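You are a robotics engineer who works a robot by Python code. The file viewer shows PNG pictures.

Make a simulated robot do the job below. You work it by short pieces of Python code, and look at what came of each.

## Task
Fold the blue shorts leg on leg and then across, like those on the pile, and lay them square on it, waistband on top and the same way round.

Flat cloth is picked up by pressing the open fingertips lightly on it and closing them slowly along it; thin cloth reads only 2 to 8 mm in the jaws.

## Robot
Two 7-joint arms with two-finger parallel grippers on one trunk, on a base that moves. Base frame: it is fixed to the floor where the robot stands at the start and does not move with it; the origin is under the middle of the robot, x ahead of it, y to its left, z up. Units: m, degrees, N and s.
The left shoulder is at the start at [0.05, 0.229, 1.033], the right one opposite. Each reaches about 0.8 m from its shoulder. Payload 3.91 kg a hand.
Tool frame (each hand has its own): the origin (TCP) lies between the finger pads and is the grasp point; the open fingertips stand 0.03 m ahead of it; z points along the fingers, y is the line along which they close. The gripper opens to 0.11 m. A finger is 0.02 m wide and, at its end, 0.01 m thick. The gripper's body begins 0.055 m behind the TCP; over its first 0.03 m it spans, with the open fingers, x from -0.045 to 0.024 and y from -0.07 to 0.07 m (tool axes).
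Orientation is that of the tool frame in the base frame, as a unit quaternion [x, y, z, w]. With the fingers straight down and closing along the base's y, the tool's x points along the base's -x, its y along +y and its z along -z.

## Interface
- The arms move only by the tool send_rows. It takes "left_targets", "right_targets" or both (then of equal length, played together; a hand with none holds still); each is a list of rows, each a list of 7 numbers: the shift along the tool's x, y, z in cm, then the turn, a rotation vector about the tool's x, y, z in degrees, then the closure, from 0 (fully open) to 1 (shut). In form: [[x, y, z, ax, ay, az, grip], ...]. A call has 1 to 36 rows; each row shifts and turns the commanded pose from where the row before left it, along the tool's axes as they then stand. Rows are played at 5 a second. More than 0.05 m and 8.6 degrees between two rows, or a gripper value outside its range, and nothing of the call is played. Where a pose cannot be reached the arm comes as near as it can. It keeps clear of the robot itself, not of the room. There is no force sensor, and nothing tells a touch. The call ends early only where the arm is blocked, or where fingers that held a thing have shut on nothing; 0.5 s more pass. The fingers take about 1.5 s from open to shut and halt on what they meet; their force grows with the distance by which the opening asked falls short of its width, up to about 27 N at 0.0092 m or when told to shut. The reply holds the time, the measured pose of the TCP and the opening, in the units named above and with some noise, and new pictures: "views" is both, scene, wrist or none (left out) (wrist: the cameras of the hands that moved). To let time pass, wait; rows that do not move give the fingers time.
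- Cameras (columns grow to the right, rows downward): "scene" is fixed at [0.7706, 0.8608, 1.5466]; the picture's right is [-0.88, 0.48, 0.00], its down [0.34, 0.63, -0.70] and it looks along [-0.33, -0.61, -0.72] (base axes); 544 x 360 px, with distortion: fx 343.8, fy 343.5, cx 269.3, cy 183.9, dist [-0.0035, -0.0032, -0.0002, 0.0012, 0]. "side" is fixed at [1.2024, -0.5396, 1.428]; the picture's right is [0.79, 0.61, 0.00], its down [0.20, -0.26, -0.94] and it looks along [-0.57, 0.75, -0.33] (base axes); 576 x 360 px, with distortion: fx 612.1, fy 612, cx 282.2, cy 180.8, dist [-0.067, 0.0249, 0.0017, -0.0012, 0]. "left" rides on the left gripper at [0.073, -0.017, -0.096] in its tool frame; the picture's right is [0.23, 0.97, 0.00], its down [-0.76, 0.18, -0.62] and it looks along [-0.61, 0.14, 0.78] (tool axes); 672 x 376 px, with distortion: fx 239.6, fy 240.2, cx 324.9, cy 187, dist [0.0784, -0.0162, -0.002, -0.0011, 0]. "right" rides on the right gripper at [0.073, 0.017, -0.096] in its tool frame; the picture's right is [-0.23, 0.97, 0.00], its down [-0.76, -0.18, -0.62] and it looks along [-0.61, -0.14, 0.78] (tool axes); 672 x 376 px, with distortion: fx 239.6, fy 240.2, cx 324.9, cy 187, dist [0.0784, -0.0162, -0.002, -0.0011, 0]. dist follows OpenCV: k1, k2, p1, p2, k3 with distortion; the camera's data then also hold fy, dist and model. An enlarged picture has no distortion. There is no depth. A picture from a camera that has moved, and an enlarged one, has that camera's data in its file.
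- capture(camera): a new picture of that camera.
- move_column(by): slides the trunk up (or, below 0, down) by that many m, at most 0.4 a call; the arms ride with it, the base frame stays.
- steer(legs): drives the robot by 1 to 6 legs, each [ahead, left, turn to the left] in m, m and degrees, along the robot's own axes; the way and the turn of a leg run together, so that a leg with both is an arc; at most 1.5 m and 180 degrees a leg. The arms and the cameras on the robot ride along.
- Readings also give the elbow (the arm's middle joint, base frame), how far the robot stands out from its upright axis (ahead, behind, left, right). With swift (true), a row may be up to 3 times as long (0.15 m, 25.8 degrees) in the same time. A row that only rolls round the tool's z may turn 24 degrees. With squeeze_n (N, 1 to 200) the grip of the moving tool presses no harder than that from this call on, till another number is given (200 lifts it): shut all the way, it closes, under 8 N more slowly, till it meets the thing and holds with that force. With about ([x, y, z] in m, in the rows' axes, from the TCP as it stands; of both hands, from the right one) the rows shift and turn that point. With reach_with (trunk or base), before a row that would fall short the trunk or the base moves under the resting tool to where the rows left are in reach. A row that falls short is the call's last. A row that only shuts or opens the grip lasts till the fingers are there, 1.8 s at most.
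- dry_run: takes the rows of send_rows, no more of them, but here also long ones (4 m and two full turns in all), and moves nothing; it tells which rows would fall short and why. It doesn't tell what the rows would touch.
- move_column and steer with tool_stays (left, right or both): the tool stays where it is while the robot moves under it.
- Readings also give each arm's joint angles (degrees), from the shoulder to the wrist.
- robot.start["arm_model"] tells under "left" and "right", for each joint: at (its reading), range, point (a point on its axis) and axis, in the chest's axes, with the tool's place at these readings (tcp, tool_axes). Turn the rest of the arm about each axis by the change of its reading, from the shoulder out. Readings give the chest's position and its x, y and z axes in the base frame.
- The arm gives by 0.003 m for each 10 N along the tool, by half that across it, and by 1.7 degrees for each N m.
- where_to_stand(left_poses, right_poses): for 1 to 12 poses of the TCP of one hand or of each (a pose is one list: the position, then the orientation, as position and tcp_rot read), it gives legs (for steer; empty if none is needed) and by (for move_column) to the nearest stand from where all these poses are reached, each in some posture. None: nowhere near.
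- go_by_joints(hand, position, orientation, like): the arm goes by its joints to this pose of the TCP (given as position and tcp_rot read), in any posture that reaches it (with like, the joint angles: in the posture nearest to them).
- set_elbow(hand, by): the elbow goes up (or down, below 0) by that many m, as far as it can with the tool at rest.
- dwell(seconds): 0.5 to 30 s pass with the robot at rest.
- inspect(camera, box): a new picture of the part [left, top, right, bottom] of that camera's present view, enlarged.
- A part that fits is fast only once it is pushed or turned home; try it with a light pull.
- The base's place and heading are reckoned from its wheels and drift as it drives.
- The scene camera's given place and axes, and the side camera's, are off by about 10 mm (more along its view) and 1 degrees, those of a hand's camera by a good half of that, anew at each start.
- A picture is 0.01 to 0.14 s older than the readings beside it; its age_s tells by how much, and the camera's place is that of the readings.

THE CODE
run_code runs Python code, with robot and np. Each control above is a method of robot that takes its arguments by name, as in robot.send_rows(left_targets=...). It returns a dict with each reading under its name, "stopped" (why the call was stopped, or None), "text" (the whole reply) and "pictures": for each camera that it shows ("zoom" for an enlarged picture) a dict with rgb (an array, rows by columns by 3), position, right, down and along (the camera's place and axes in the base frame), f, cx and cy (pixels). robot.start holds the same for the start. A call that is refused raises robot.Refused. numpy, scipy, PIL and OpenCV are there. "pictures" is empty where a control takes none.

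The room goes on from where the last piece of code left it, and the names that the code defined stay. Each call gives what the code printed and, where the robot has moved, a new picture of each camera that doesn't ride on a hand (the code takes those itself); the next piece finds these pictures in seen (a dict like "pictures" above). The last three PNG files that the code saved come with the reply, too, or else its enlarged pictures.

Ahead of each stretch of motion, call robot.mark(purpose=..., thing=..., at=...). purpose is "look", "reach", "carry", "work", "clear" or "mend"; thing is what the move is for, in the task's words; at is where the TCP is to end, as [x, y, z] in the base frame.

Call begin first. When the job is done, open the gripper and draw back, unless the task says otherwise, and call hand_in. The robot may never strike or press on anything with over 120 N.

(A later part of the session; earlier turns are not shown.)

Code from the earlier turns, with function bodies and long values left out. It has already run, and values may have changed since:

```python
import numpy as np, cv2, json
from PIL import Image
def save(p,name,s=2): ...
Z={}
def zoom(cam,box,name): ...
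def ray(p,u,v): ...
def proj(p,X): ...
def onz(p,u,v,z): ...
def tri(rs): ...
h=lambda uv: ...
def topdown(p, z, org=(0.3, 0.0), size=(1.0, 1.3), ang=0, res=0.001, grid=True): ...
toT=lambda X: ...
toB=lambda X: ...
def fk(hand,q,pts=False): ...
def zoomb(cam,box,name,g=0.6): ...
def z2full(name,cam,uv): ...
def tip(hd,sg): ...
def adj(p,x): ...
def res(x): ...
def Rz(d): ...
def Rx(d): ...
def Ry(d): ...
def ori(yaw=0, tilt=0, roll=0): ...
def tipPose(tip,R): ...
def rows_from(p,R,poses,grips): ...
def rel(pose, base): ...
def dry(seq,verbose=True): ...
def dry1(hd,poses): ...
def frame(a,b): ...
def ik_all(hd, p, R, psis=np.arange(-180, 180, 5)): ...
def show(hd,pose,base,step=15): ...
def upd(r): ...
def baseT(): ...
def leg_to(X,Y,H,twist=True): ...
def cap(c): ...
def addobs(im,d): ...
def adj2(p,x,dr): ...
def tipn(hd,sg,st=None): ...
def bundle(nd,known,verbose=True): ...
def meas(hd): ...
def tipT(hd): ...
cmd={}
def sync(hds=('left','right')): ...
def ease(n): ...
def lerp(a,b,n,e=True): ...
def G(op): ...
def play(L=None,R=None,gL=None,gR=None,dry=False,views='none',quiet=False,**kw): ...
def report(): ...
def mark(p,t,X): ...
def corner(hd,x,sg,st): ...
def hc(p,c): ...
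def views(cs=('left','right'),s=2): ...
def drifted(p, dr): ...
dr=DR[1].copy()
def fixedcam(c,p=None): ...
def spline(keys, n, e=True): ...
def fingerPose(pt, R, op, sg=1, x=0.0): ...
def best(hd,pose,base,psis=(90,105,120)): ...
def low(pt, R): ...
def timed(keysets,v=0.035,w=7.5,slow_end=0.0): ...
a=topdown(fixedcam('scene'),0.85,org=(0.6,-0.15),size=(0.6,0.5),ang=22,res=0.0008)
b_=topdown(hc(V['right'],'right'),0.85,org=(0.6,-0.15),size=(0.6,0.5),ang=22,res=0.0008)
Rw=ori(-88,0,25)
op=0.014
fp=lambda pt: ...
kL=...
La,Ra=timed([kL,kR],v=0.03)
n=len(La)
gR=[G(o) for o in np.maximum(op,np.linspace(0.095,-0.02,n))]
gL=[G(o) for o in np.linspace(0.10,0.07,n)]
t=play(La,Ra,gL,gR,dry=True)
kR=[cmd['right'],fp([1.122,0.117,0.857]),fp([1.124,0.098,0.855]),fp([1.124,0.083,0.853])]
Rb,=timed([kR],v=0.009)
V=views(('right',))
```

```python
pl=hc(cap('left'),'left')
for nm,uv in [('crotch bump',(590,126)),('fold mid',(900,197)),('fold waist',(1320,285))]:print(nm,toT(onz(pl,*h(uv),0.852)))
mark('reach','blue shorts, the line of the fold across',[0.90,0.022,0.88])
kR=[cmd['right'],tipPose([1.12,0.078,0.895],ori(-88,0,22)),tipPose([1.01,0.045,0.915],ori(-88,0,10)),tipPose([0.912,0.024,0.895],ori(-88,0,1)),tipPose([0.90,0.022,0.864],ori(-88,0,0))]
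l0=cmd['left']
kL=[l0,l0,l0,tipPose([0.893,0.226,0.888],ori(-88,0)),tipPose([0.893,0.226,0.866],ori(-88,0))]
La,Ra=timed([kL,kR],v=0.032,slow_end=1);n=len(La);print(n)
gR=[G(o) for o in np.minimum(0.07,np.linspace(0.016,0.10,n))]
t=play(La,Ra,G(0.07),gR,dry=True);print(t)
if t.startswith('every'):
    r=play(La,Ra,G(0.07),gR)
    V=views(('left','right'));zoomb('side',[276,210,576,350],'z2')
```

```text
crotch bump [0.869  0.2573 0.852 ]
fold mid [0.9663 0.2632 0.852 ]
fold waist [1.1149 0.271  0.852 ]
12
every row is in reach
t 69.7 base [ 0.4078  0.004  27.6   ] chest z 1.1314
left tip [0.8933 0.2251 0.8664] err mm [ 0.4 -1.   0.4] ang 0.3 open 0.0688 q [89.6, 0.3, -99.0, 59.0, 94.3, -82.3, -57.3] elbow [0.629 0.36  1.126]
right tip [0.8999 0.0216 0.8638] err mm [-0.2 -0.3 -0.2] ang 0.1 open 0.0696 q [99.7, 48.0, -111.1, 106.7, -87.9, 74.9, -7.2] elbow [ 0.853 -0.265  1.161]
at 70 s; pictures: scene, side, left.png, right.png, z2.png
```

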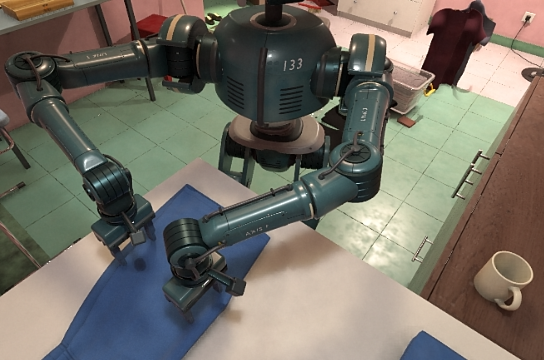

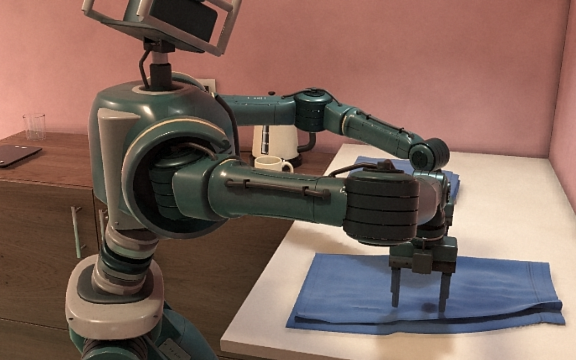

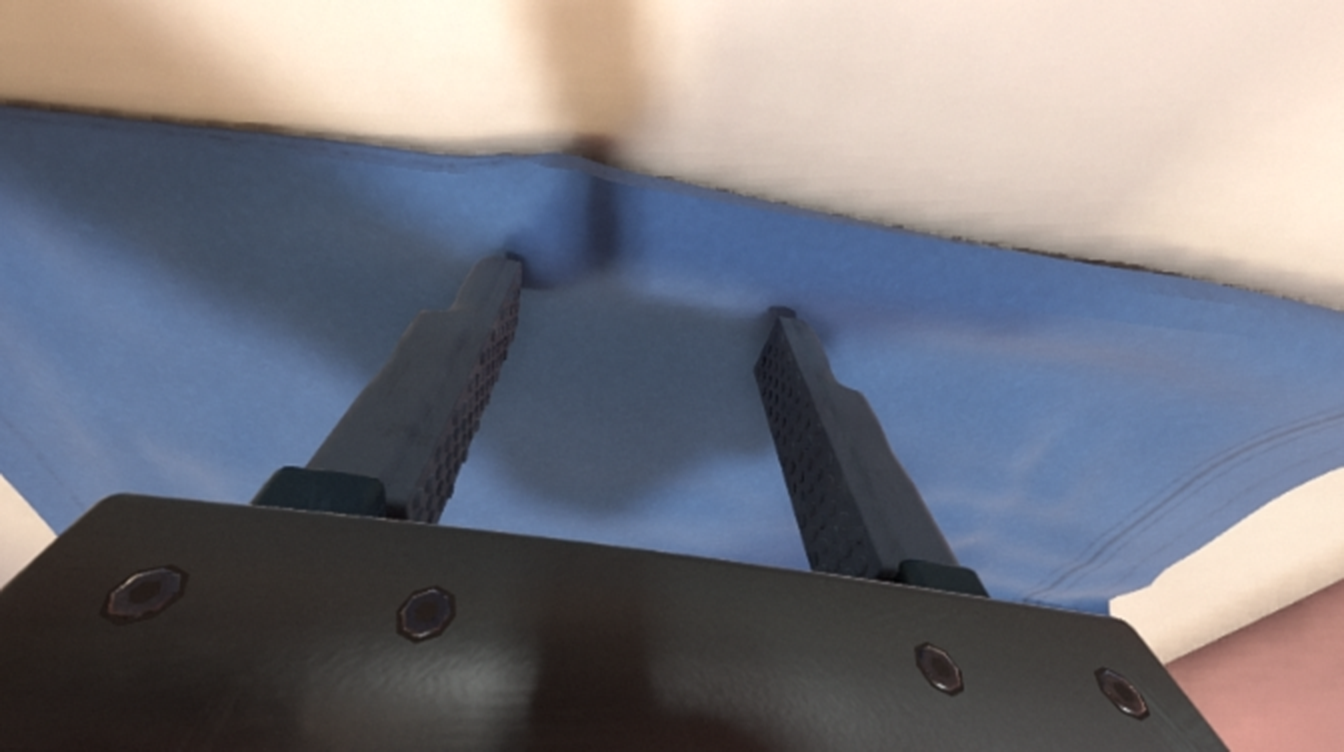

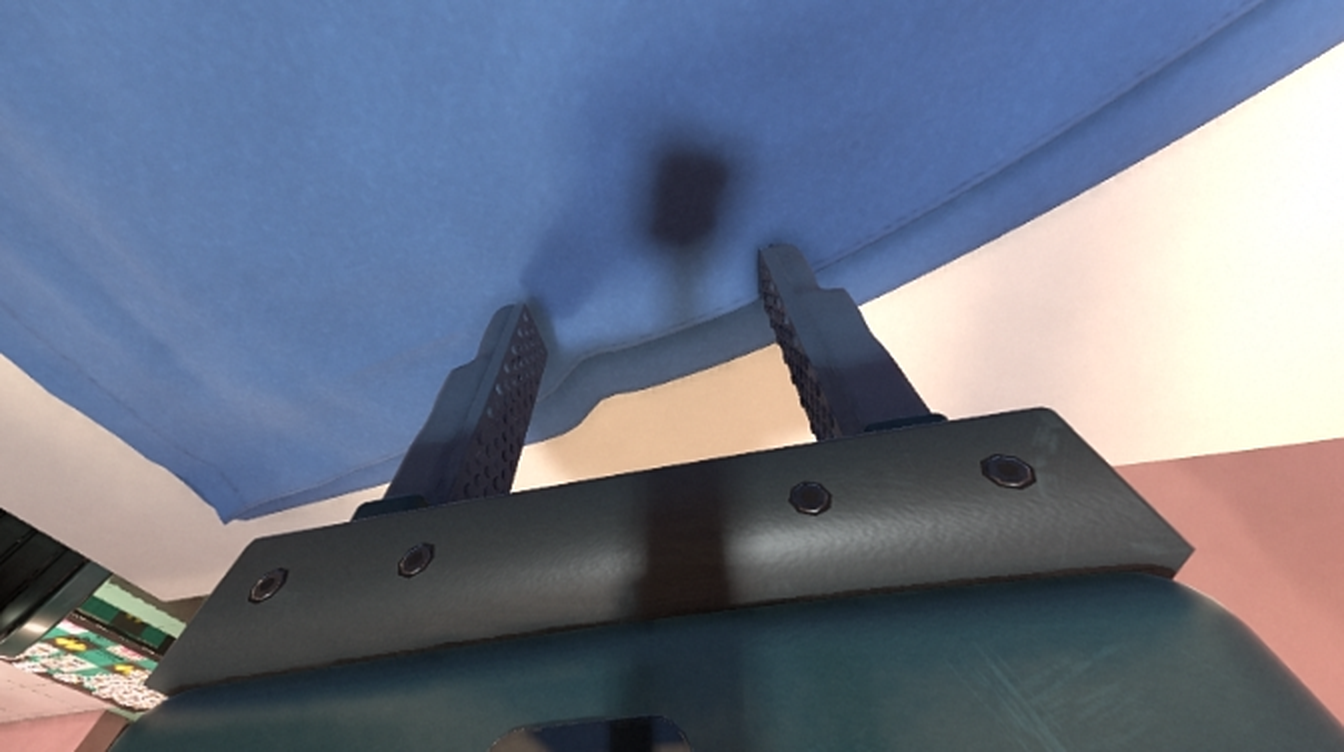

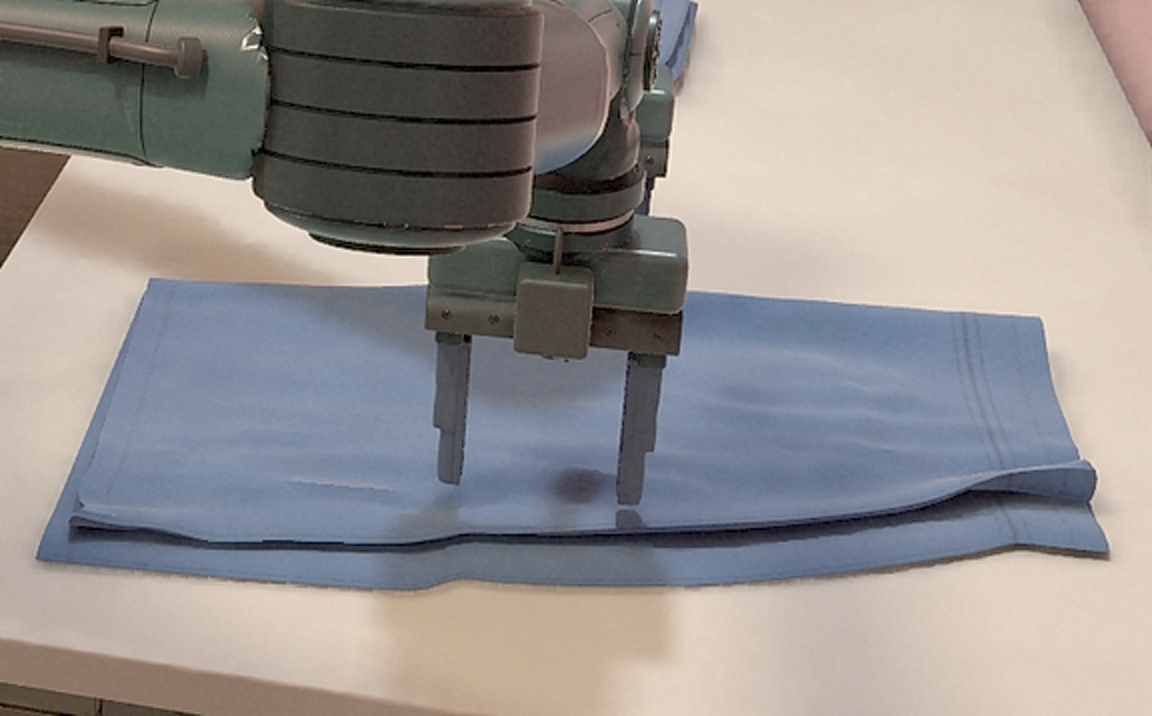

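```python
L2=tipPose([0.893,0.226,0.847],ori(-88,0));R2=tipPose([0.90,0.030,0.847],ori(-88,0))
La=spline([cmd['left'],tipPose([0.893,0.226,0.858],ori(-88,0)),L2],5);Ra=spline([cmd['right'],tipPose([0.90,0.030,0.859],ori(-88,0)),R2],5)
r=play(La,Ra)
V=views(('left','right'));zoomb('side',[370,260,490,335],'z2')
```

```text
t 71.1 base [ 0.4078  0.004  27.6   ] chest z 1.1315
left tip [0.8935 0.2254 0.8491] err mm [ 0.6 -0.7  2.1] ang 0.2 open 0.0688 q [87.8, 0.0, -99.6, 58.3, 93.1, -80.9, -57.5] elbow [0.629 0.358 1.116]
right tip [0.8999 0.0293 0.8475] err mm [-0.2 -0.6  0.5] ang 0.3 open 0.0696 q [97.5, 46.2, -111.5, 105.2, -89.2, 73.2, -6.6] elbow [ 0.857 -0.255  1.154]
at 71 s; pictures: scene, side, left.png, right.png, z2.png
```

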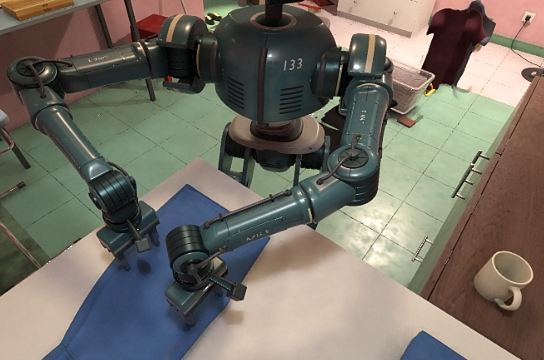

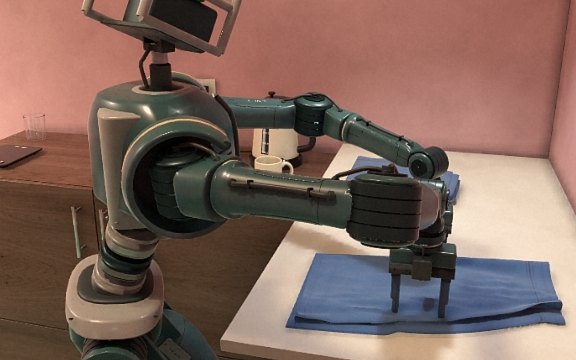

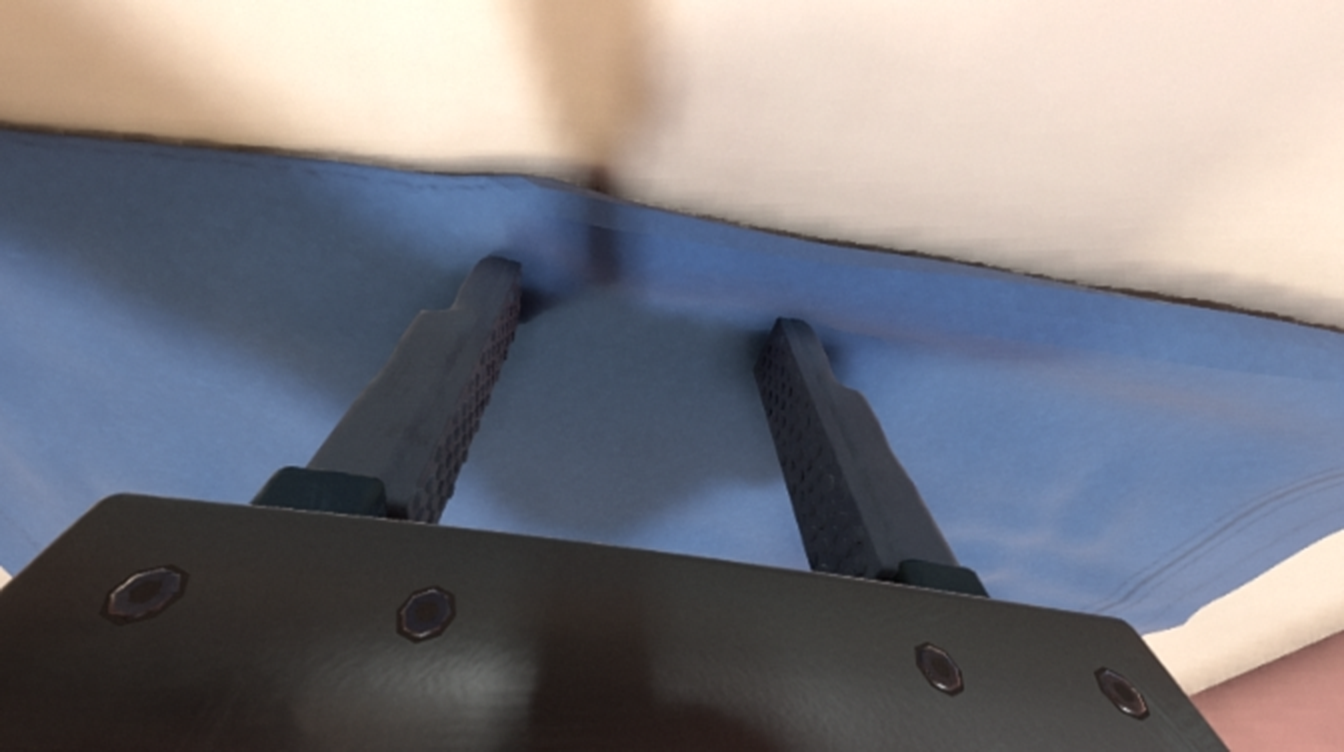

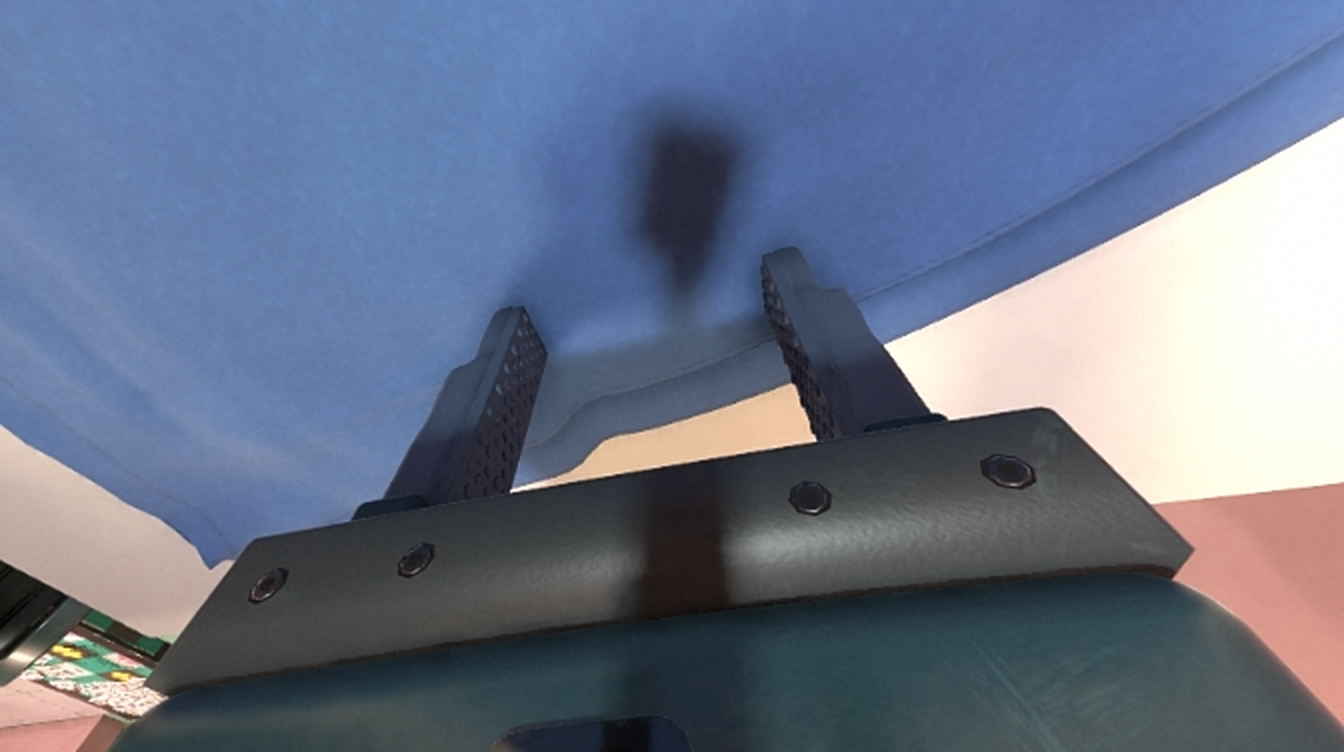

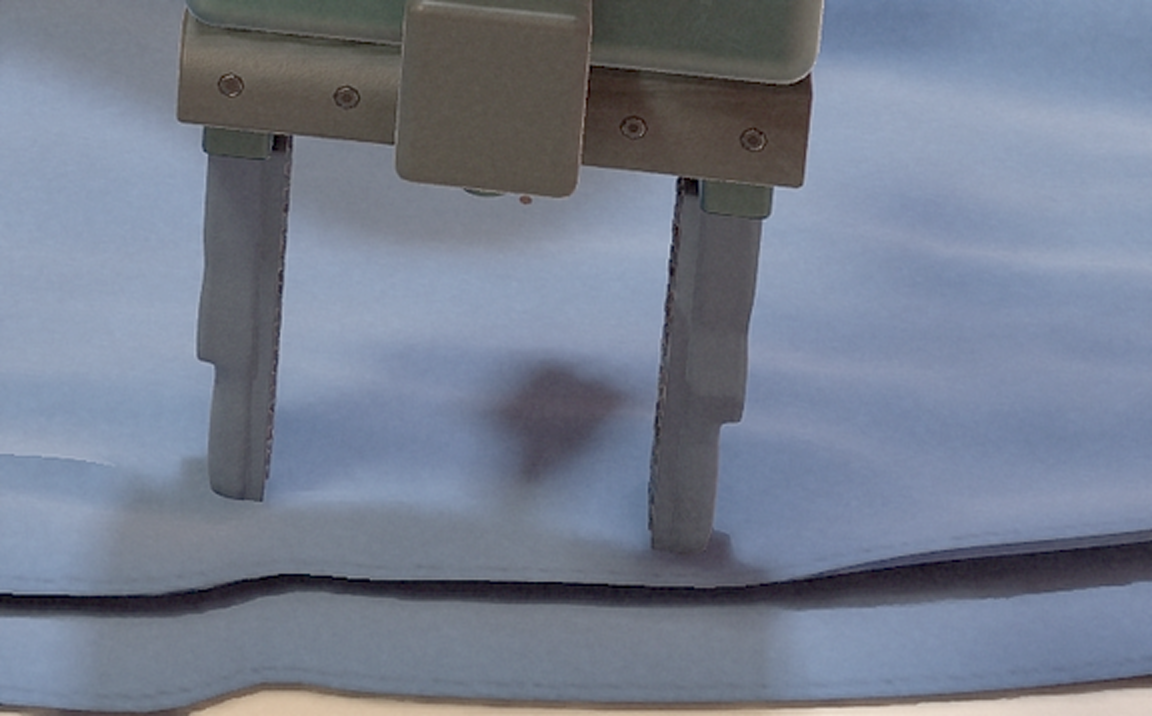

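```python
report()
mark('work','blue shorts, pinch along the fold across',[0.90,0.03,0.877])
L2=tipPose([0.893,0.226,0.8465],ori(-88,0));R2=tipPose([0.90,0.030,0.8445],ori(-88,0))
g=[G(0.07)]+[G(o) for o in np.linspace(0.07,0.025,7)[1:]]+[1.0]
n=len(g)
r=play([L2]*n,[R2]*n,g,g)
V=views(('left','right'));zoomb('side',[340,240,520,352],'z2')
```

```text
t 71.1 base [ 0.4078  0.004  27.6   ] chest z 1.1315
left tip [0.8935 0.2254 0.8491] err mm [ 0.6 -0.7  2.1] ang 0.2 open 0.0688 q [87.8, 0.0, -99.6, 58.3, 93.1, -80.9, -57.5] elbow [0.629 0.358 1.116]
right tip [0.8999 0.0293 0.8475] err mm [-0.2 -0.6  0.5] ang 0.3 open 0.0696 q [97.5, 46.2, -111.5, 105.2, -89.2, 73.2, -6.6] elbow [ 0.857 -0.255  1.154]
t 83.7 base [ 0.4078  0.004  27.6   ] chest z 1.1314
left tip [0.8935 0.2243 0.8487] err mm [ 0.3 -1.7  2.2] ang 0.4 open 0.008 q [87.7, 0.4, -99.3, 59.1, 92.7, -80.4, -57.2] elbow [0.628 0.36  1.116]
right tip [0.8991 0.0293 0.8451] err mm [-0.9 -0.8  0.6] ang 0.1 open 0.005 q [97.1, 46.2, -111.4, 105.0, -89.2, 73.0, -6.7] elbow [ 0.857 -0.255  1.152]
at 84 s; pictures: scene, side, left.png, right.png, z2.png
```

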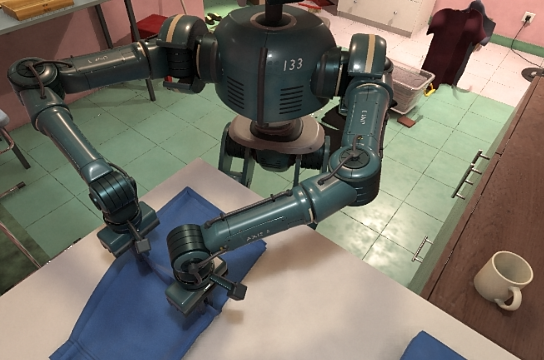

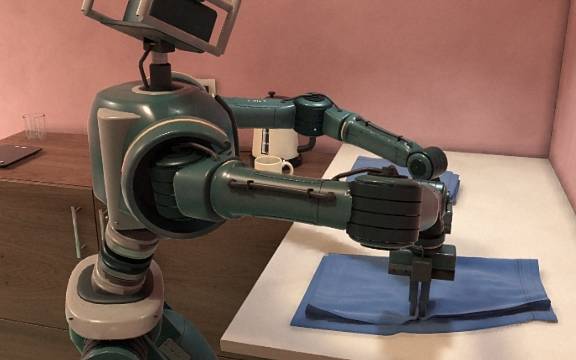

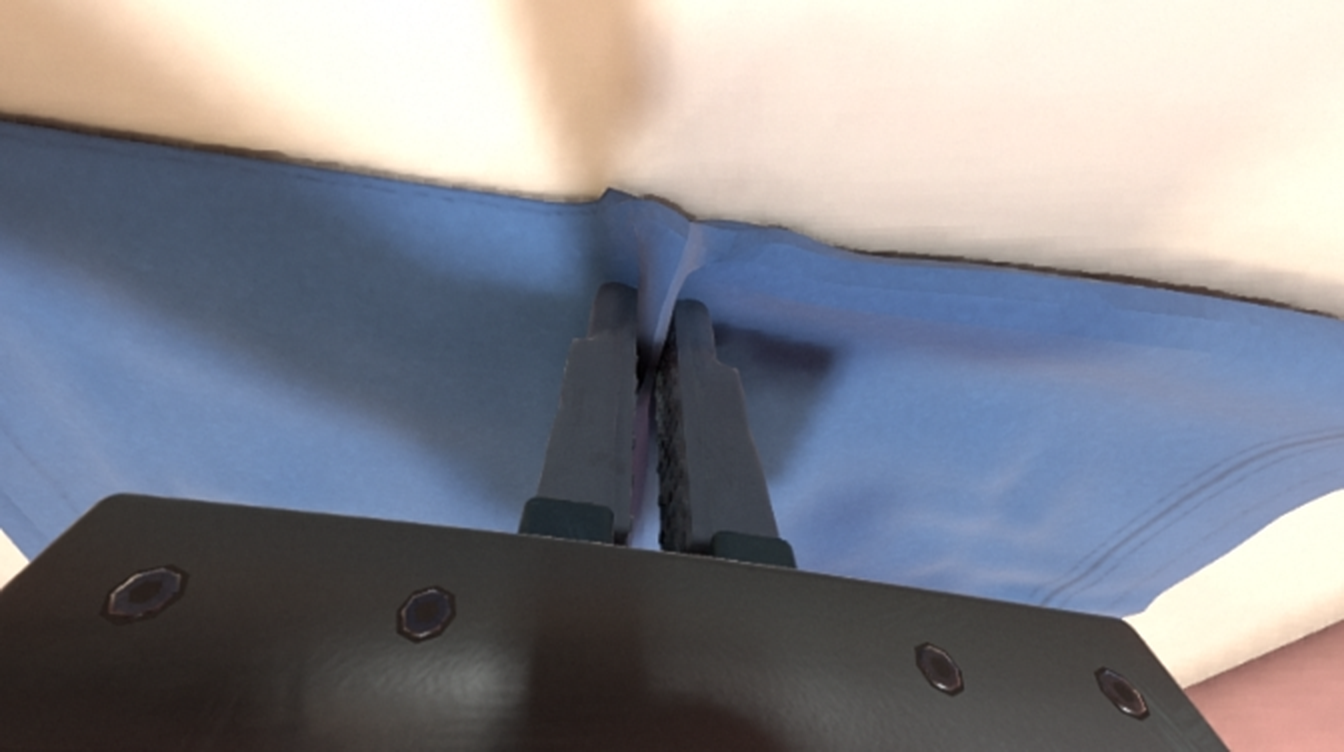

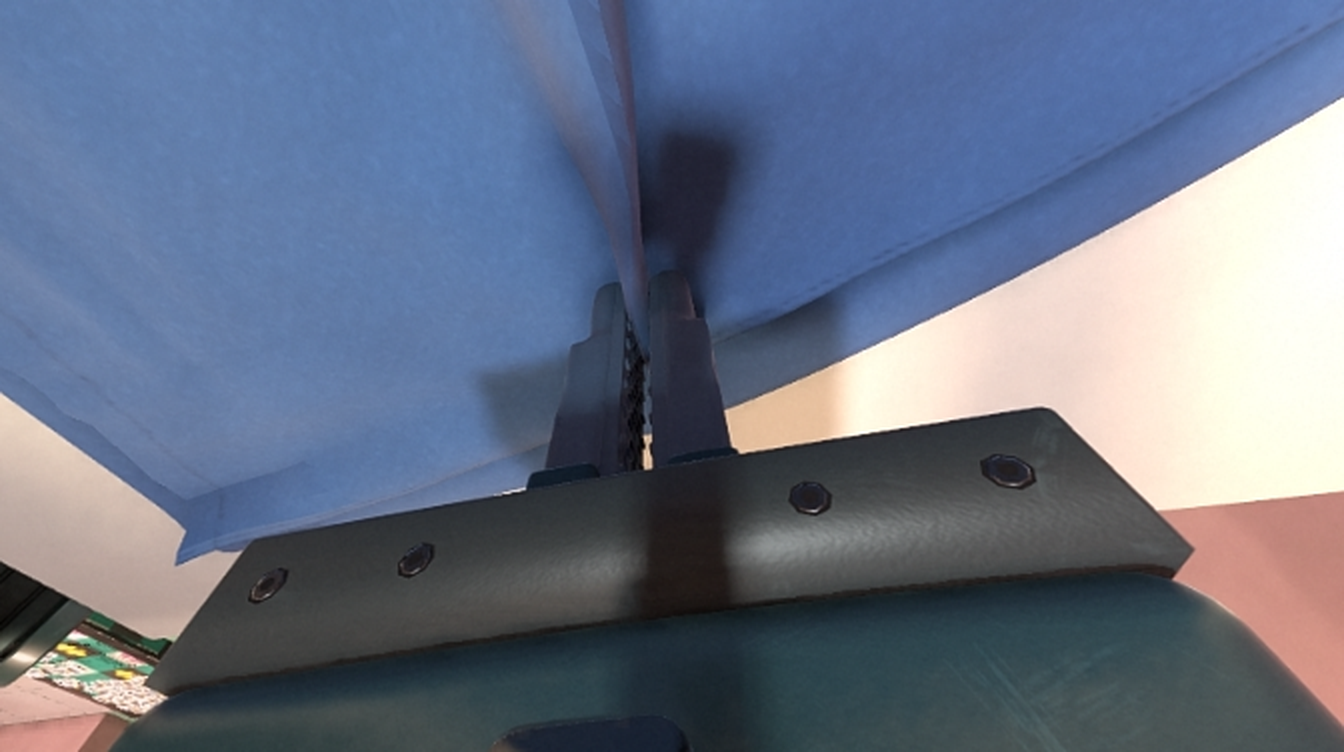

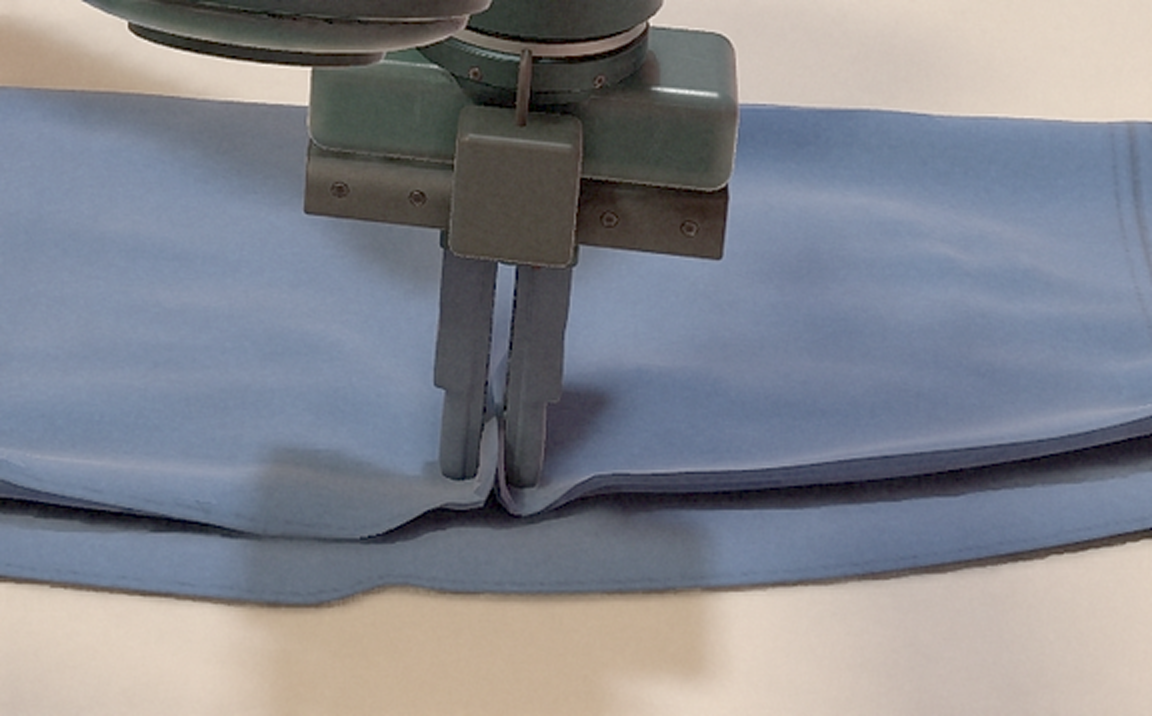

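```python
pr_=hc(V['right'],'right')
Image.fromarray(topdown(pr_,0.843,org=(0.75,-0.08),size=(0.3,0.2),ang=22,res=0.0004)).save('a.png')
pz=drifted(hc(Z['z2'],'side'),dr)
for nm,uv,z in [('notch',(380,587),0.843),('lower edge',(500,594),0.843),('lower edge2',(640,592),0.843),('top edge a',(440,510),0.852),('top edge b',(530,516),0.848),('top edge c',(360,538),0.848),('top edge d',(600,492),0.853),('finger near',(458,478),0.845),('finger far',(522,487),0.845)]:
    print(nm,toT(onz(pz,*h(uv),z)))
zoomb('scene',[130,230,290,340],'z3')
zoomb('side',[276,210,576,350],'z4')
```

```text
notch [ 0.8775 -0.0228  0.843 ]
lower edge [ 0.9085 -0.0174  0.843 ]
lower edge2 [ 0.9444 -0.0064  0.843 ]
top edge a [0.8904 0.005  0.852 ]
top edge b [0.914  0.0151 0.848 ]
top edge c [ 0.8704 -0.0084  0.848 ]
top edge d [0.9319 0.0244 0.853 ]
finger near [0.8934 0.0343 0.845 ]
finger far [0.9109 0.0344 0.845 ]
at 84 s; pictures: a.png, z3.png, z4.png
```

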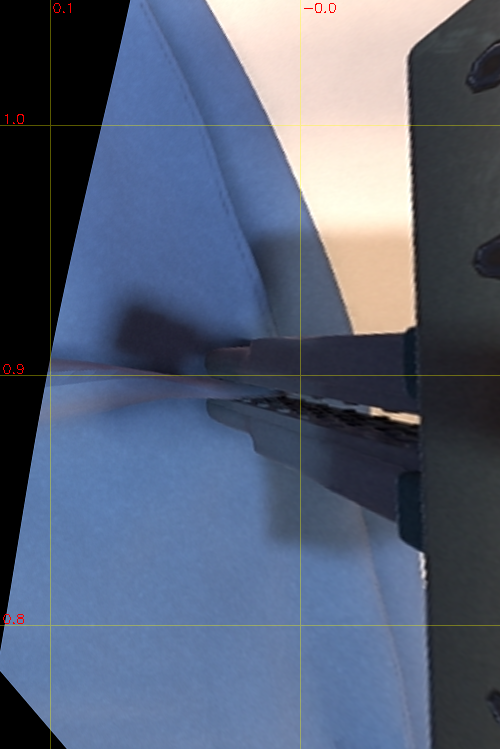

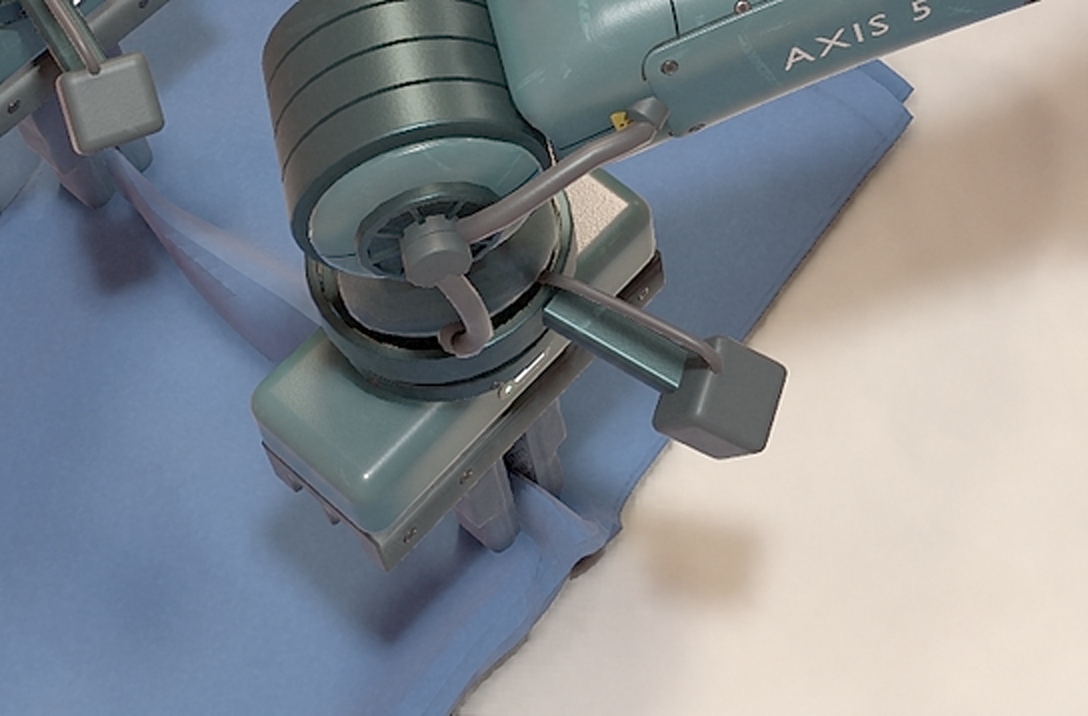

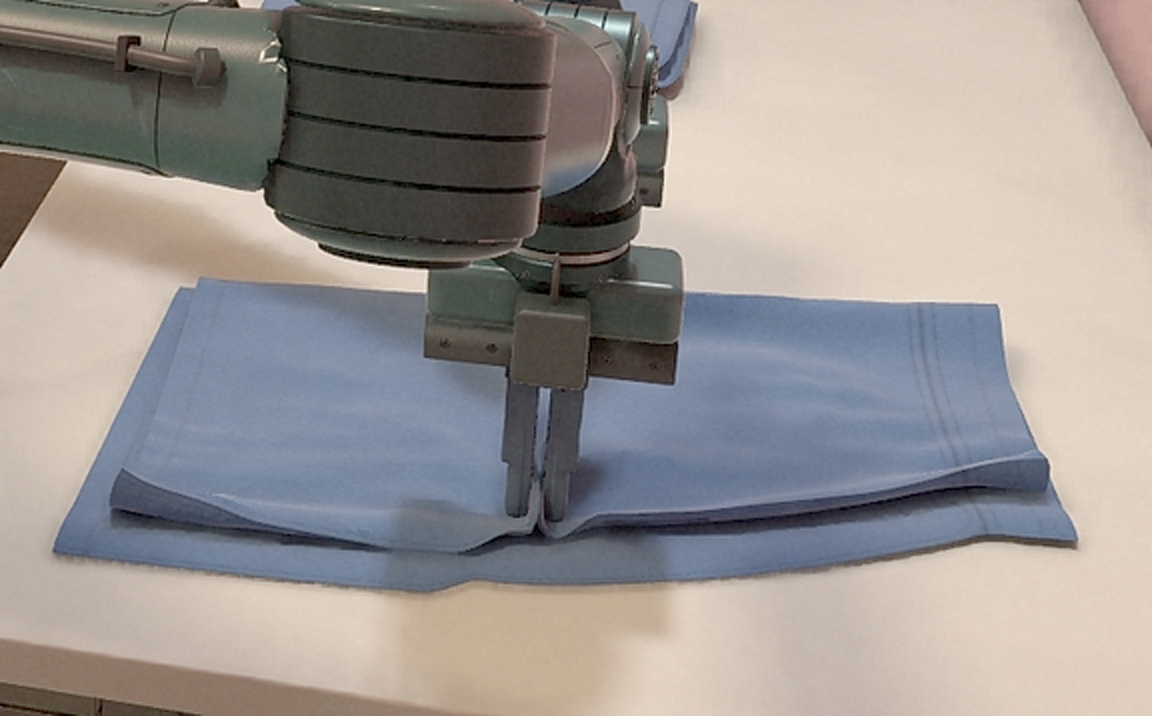

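```python
mark('mend','blue shorts, pinch the lower leg at the fold across',[0.904,-0.01,0.873])
p0=tipPose([0.90,0.030,0.850],ori(-88,0))
Ra=[p0]+spline([p0,tipPose([0.90,0.028,0.862],ori(-87,0)),tipPose([0.902,0.008,0.866],ori(-82,0)),tipPose([0.904,-0.010,0.856],ori(-77,0))],7)
g=[G(0.02),G(0.025),G(0.032),G(0.04)]+[G(0.045)]*4
r=play(None,Ra,None,g)
V=views(('right',));zoomb('side',[370,270,480,339],'z2')
Image.fromarray(topdown(hc(V['right'],'right'),0.843,org=(0.75,-0.08),size=(0.3,0.2),ang=22,res=0.0004)).save('a.png')
```

```text
t 86.2 base [ 0.4078  0.004  27.6   ] chest z 1.1348
left tip [0.8935 0.2244 0.8487] err mm [ 0.3 -1.6  2.2] ang 0.4 open 0.008 q [87.3, 0.3, -99.5, 58.9, 92.6, -80.1, -57.3] elbow [0.629 0.36  1.117]
right tip [ 0.9041 -0.0107  0.8566] err mm [ 0.1 -0.9  0.6] ang 0.3 open 0.045 q [98.9, 53.8, -112.1, 109.0, -89.8, 73.9, -21.2] elbow [ 0.843 -0.294  1.158]
at 87 s; pictures: scene, side, right.png, z2.png, a.png
```

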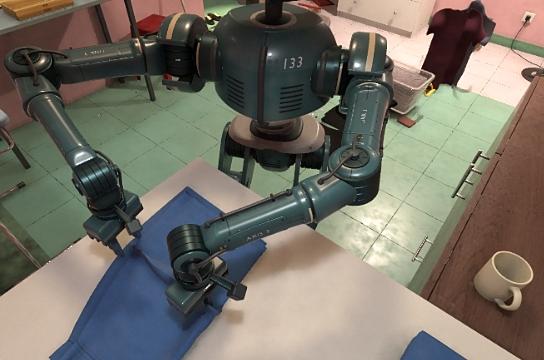

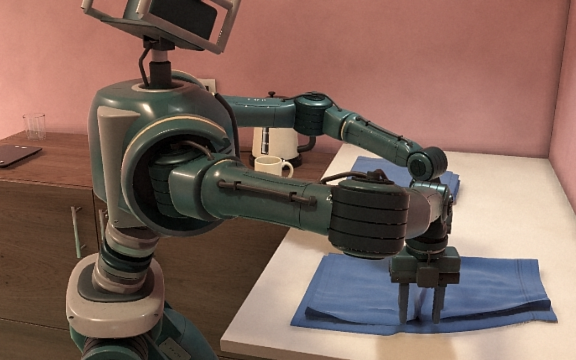

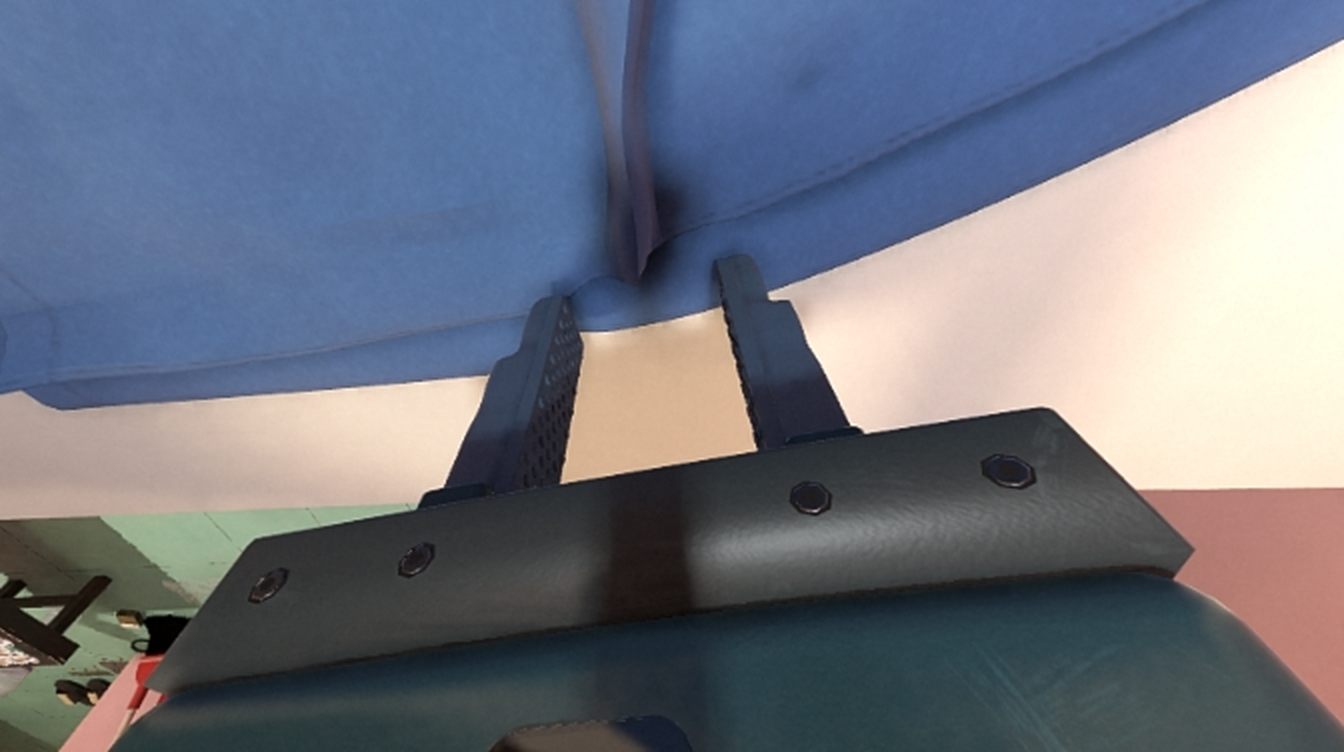

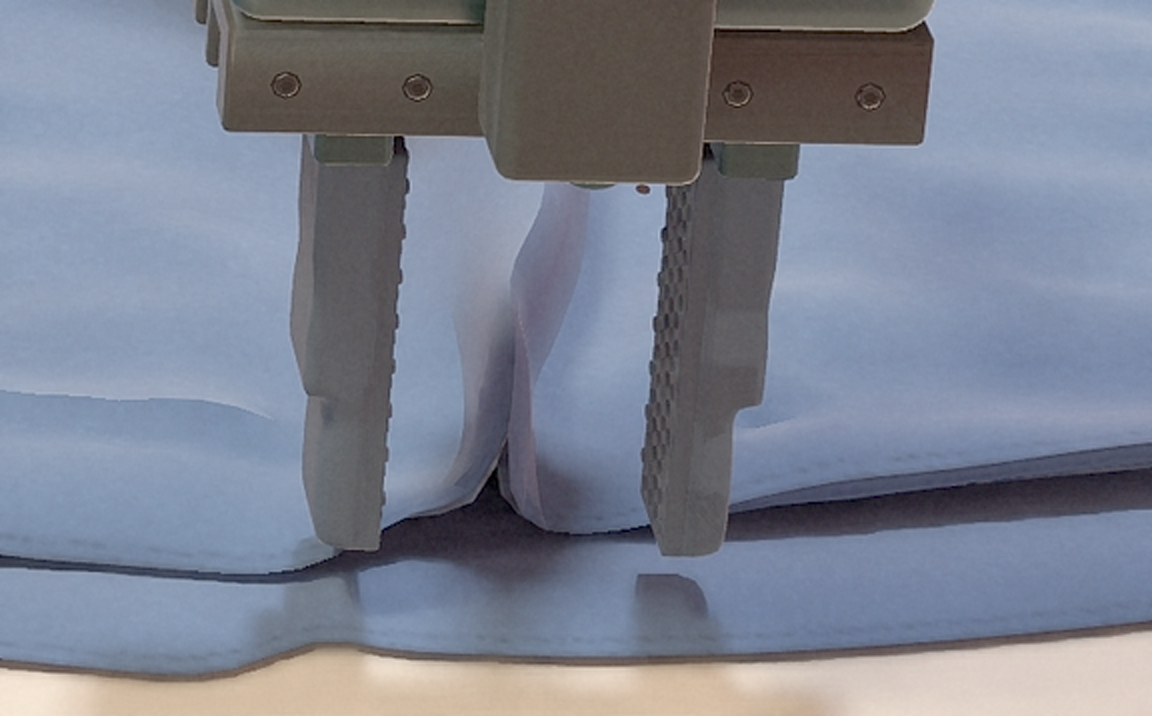

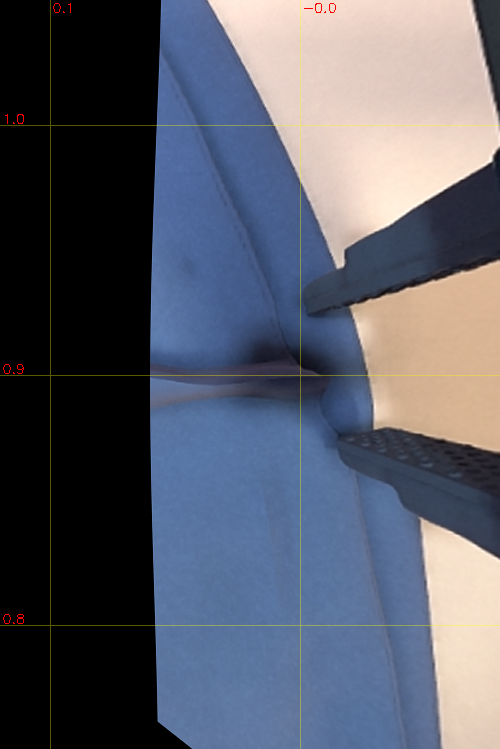

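```python
R2=tipPose([0.904,-0.0135,0.839],ori(-75,0))
Ra=spline([cmd['right'],tipPose([0.904,-0.0135,0.851],ori(-75,0)),R2],5)
r=play(None,Ra)
V=views(('right',));zoomb('side',[370,270,480,339],'z2')
```

```text
t 88.6 base [ 0.4078  0.004  27.6   ] chest z 1.135
left tip [0.8932 0.2244 0.8488] err mm [-0.  -1.6  2.3] ang 0.5 open 0.008 q [87.3, 0.3, -99.5, 58.9, 92.5, -80.1, -57.3] elbow [0.629 0.36  1.117]
right tip [ 0.9036 -0.014   0.8429] err mm [-0.4 -0.6  3.9] ang 0.3 open 0.0452 q [97.2, 54.1, -112.7, 108.8, -91.3, 72.4, -23.2] elbow [ 0.843 -0.295  1.152]
at 89 s; pictures: scene, side, right.png, z2.png
```

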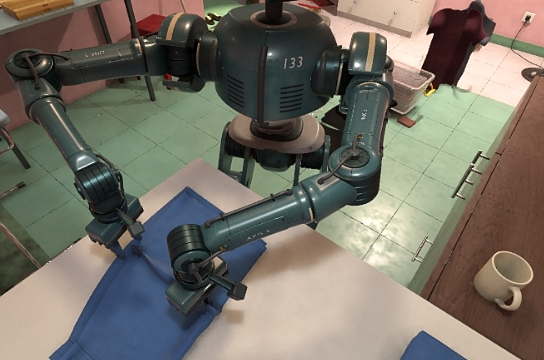

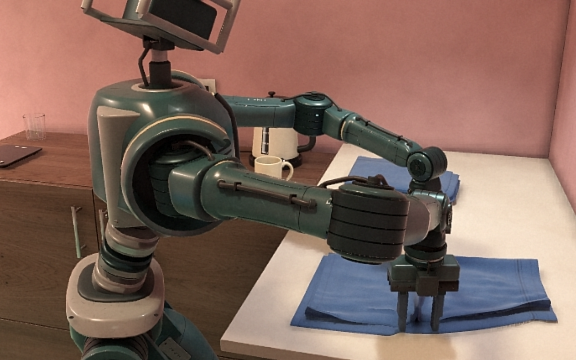

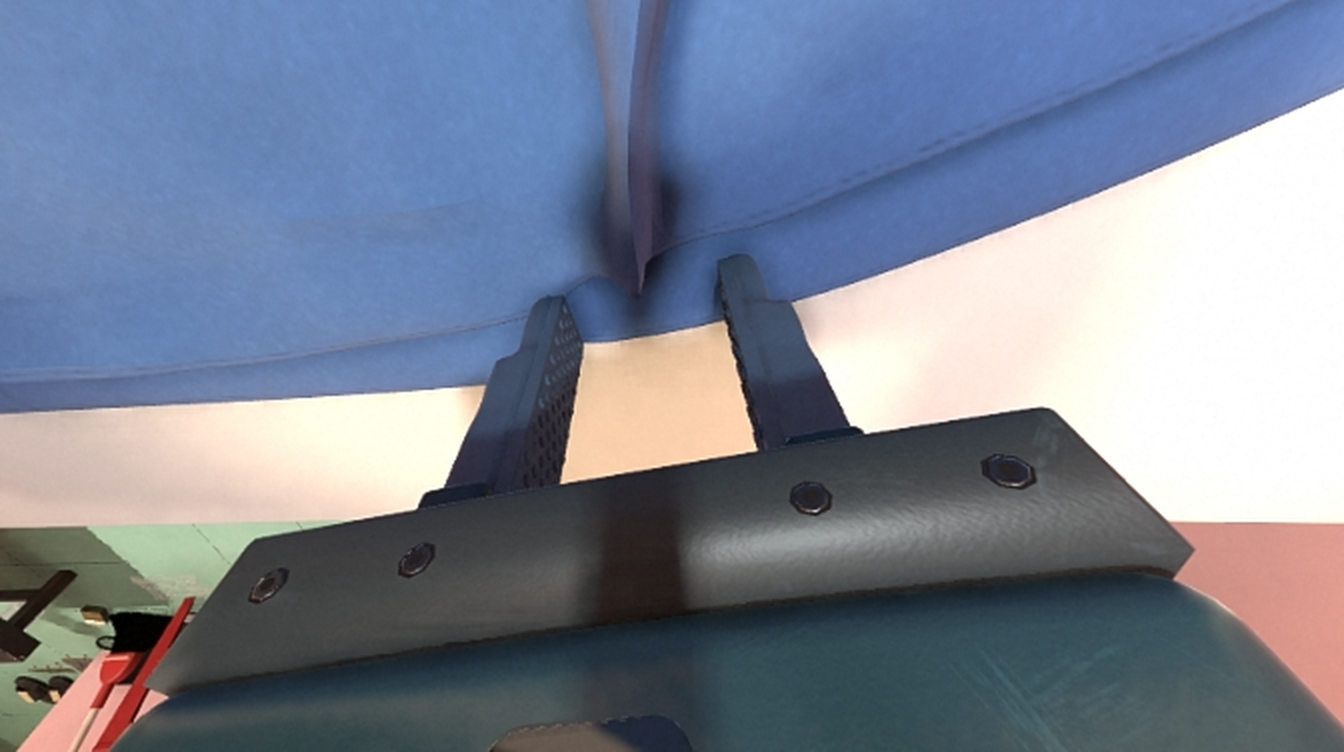

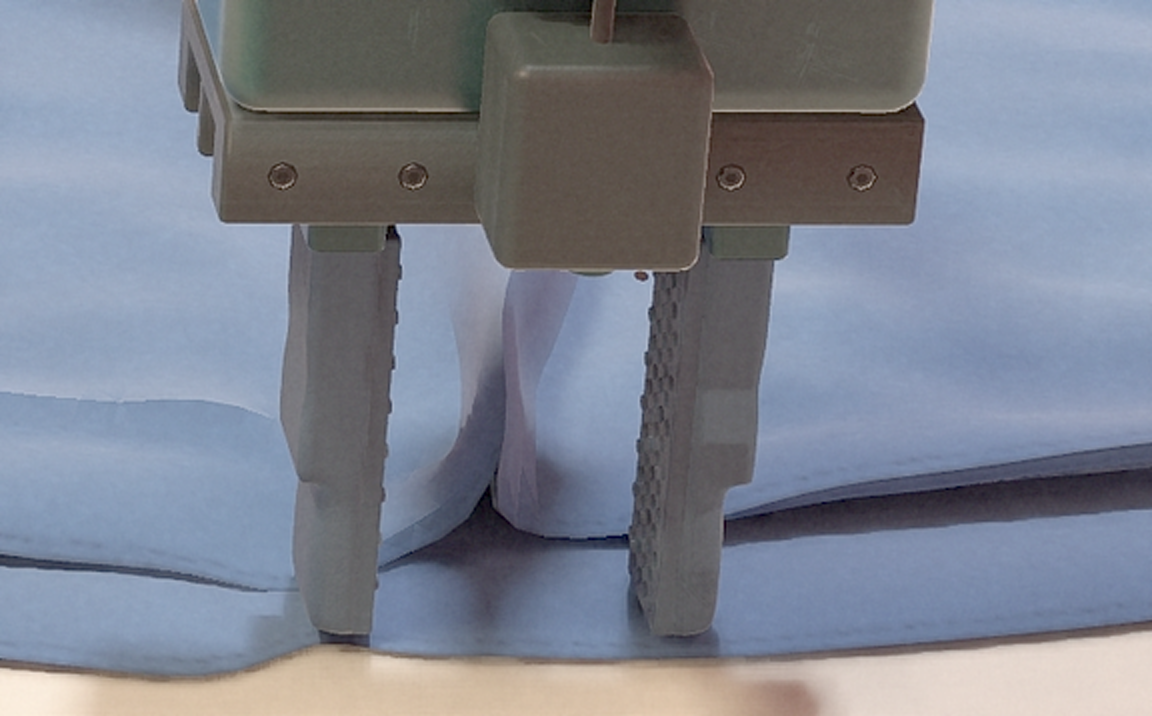

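```python
zoomb('right',[250,105,400,190],'z1');zoomb('side',[392,312,448,342],'z2')
```

```text
at 89 s; pictures: z1.png, z2.png
```

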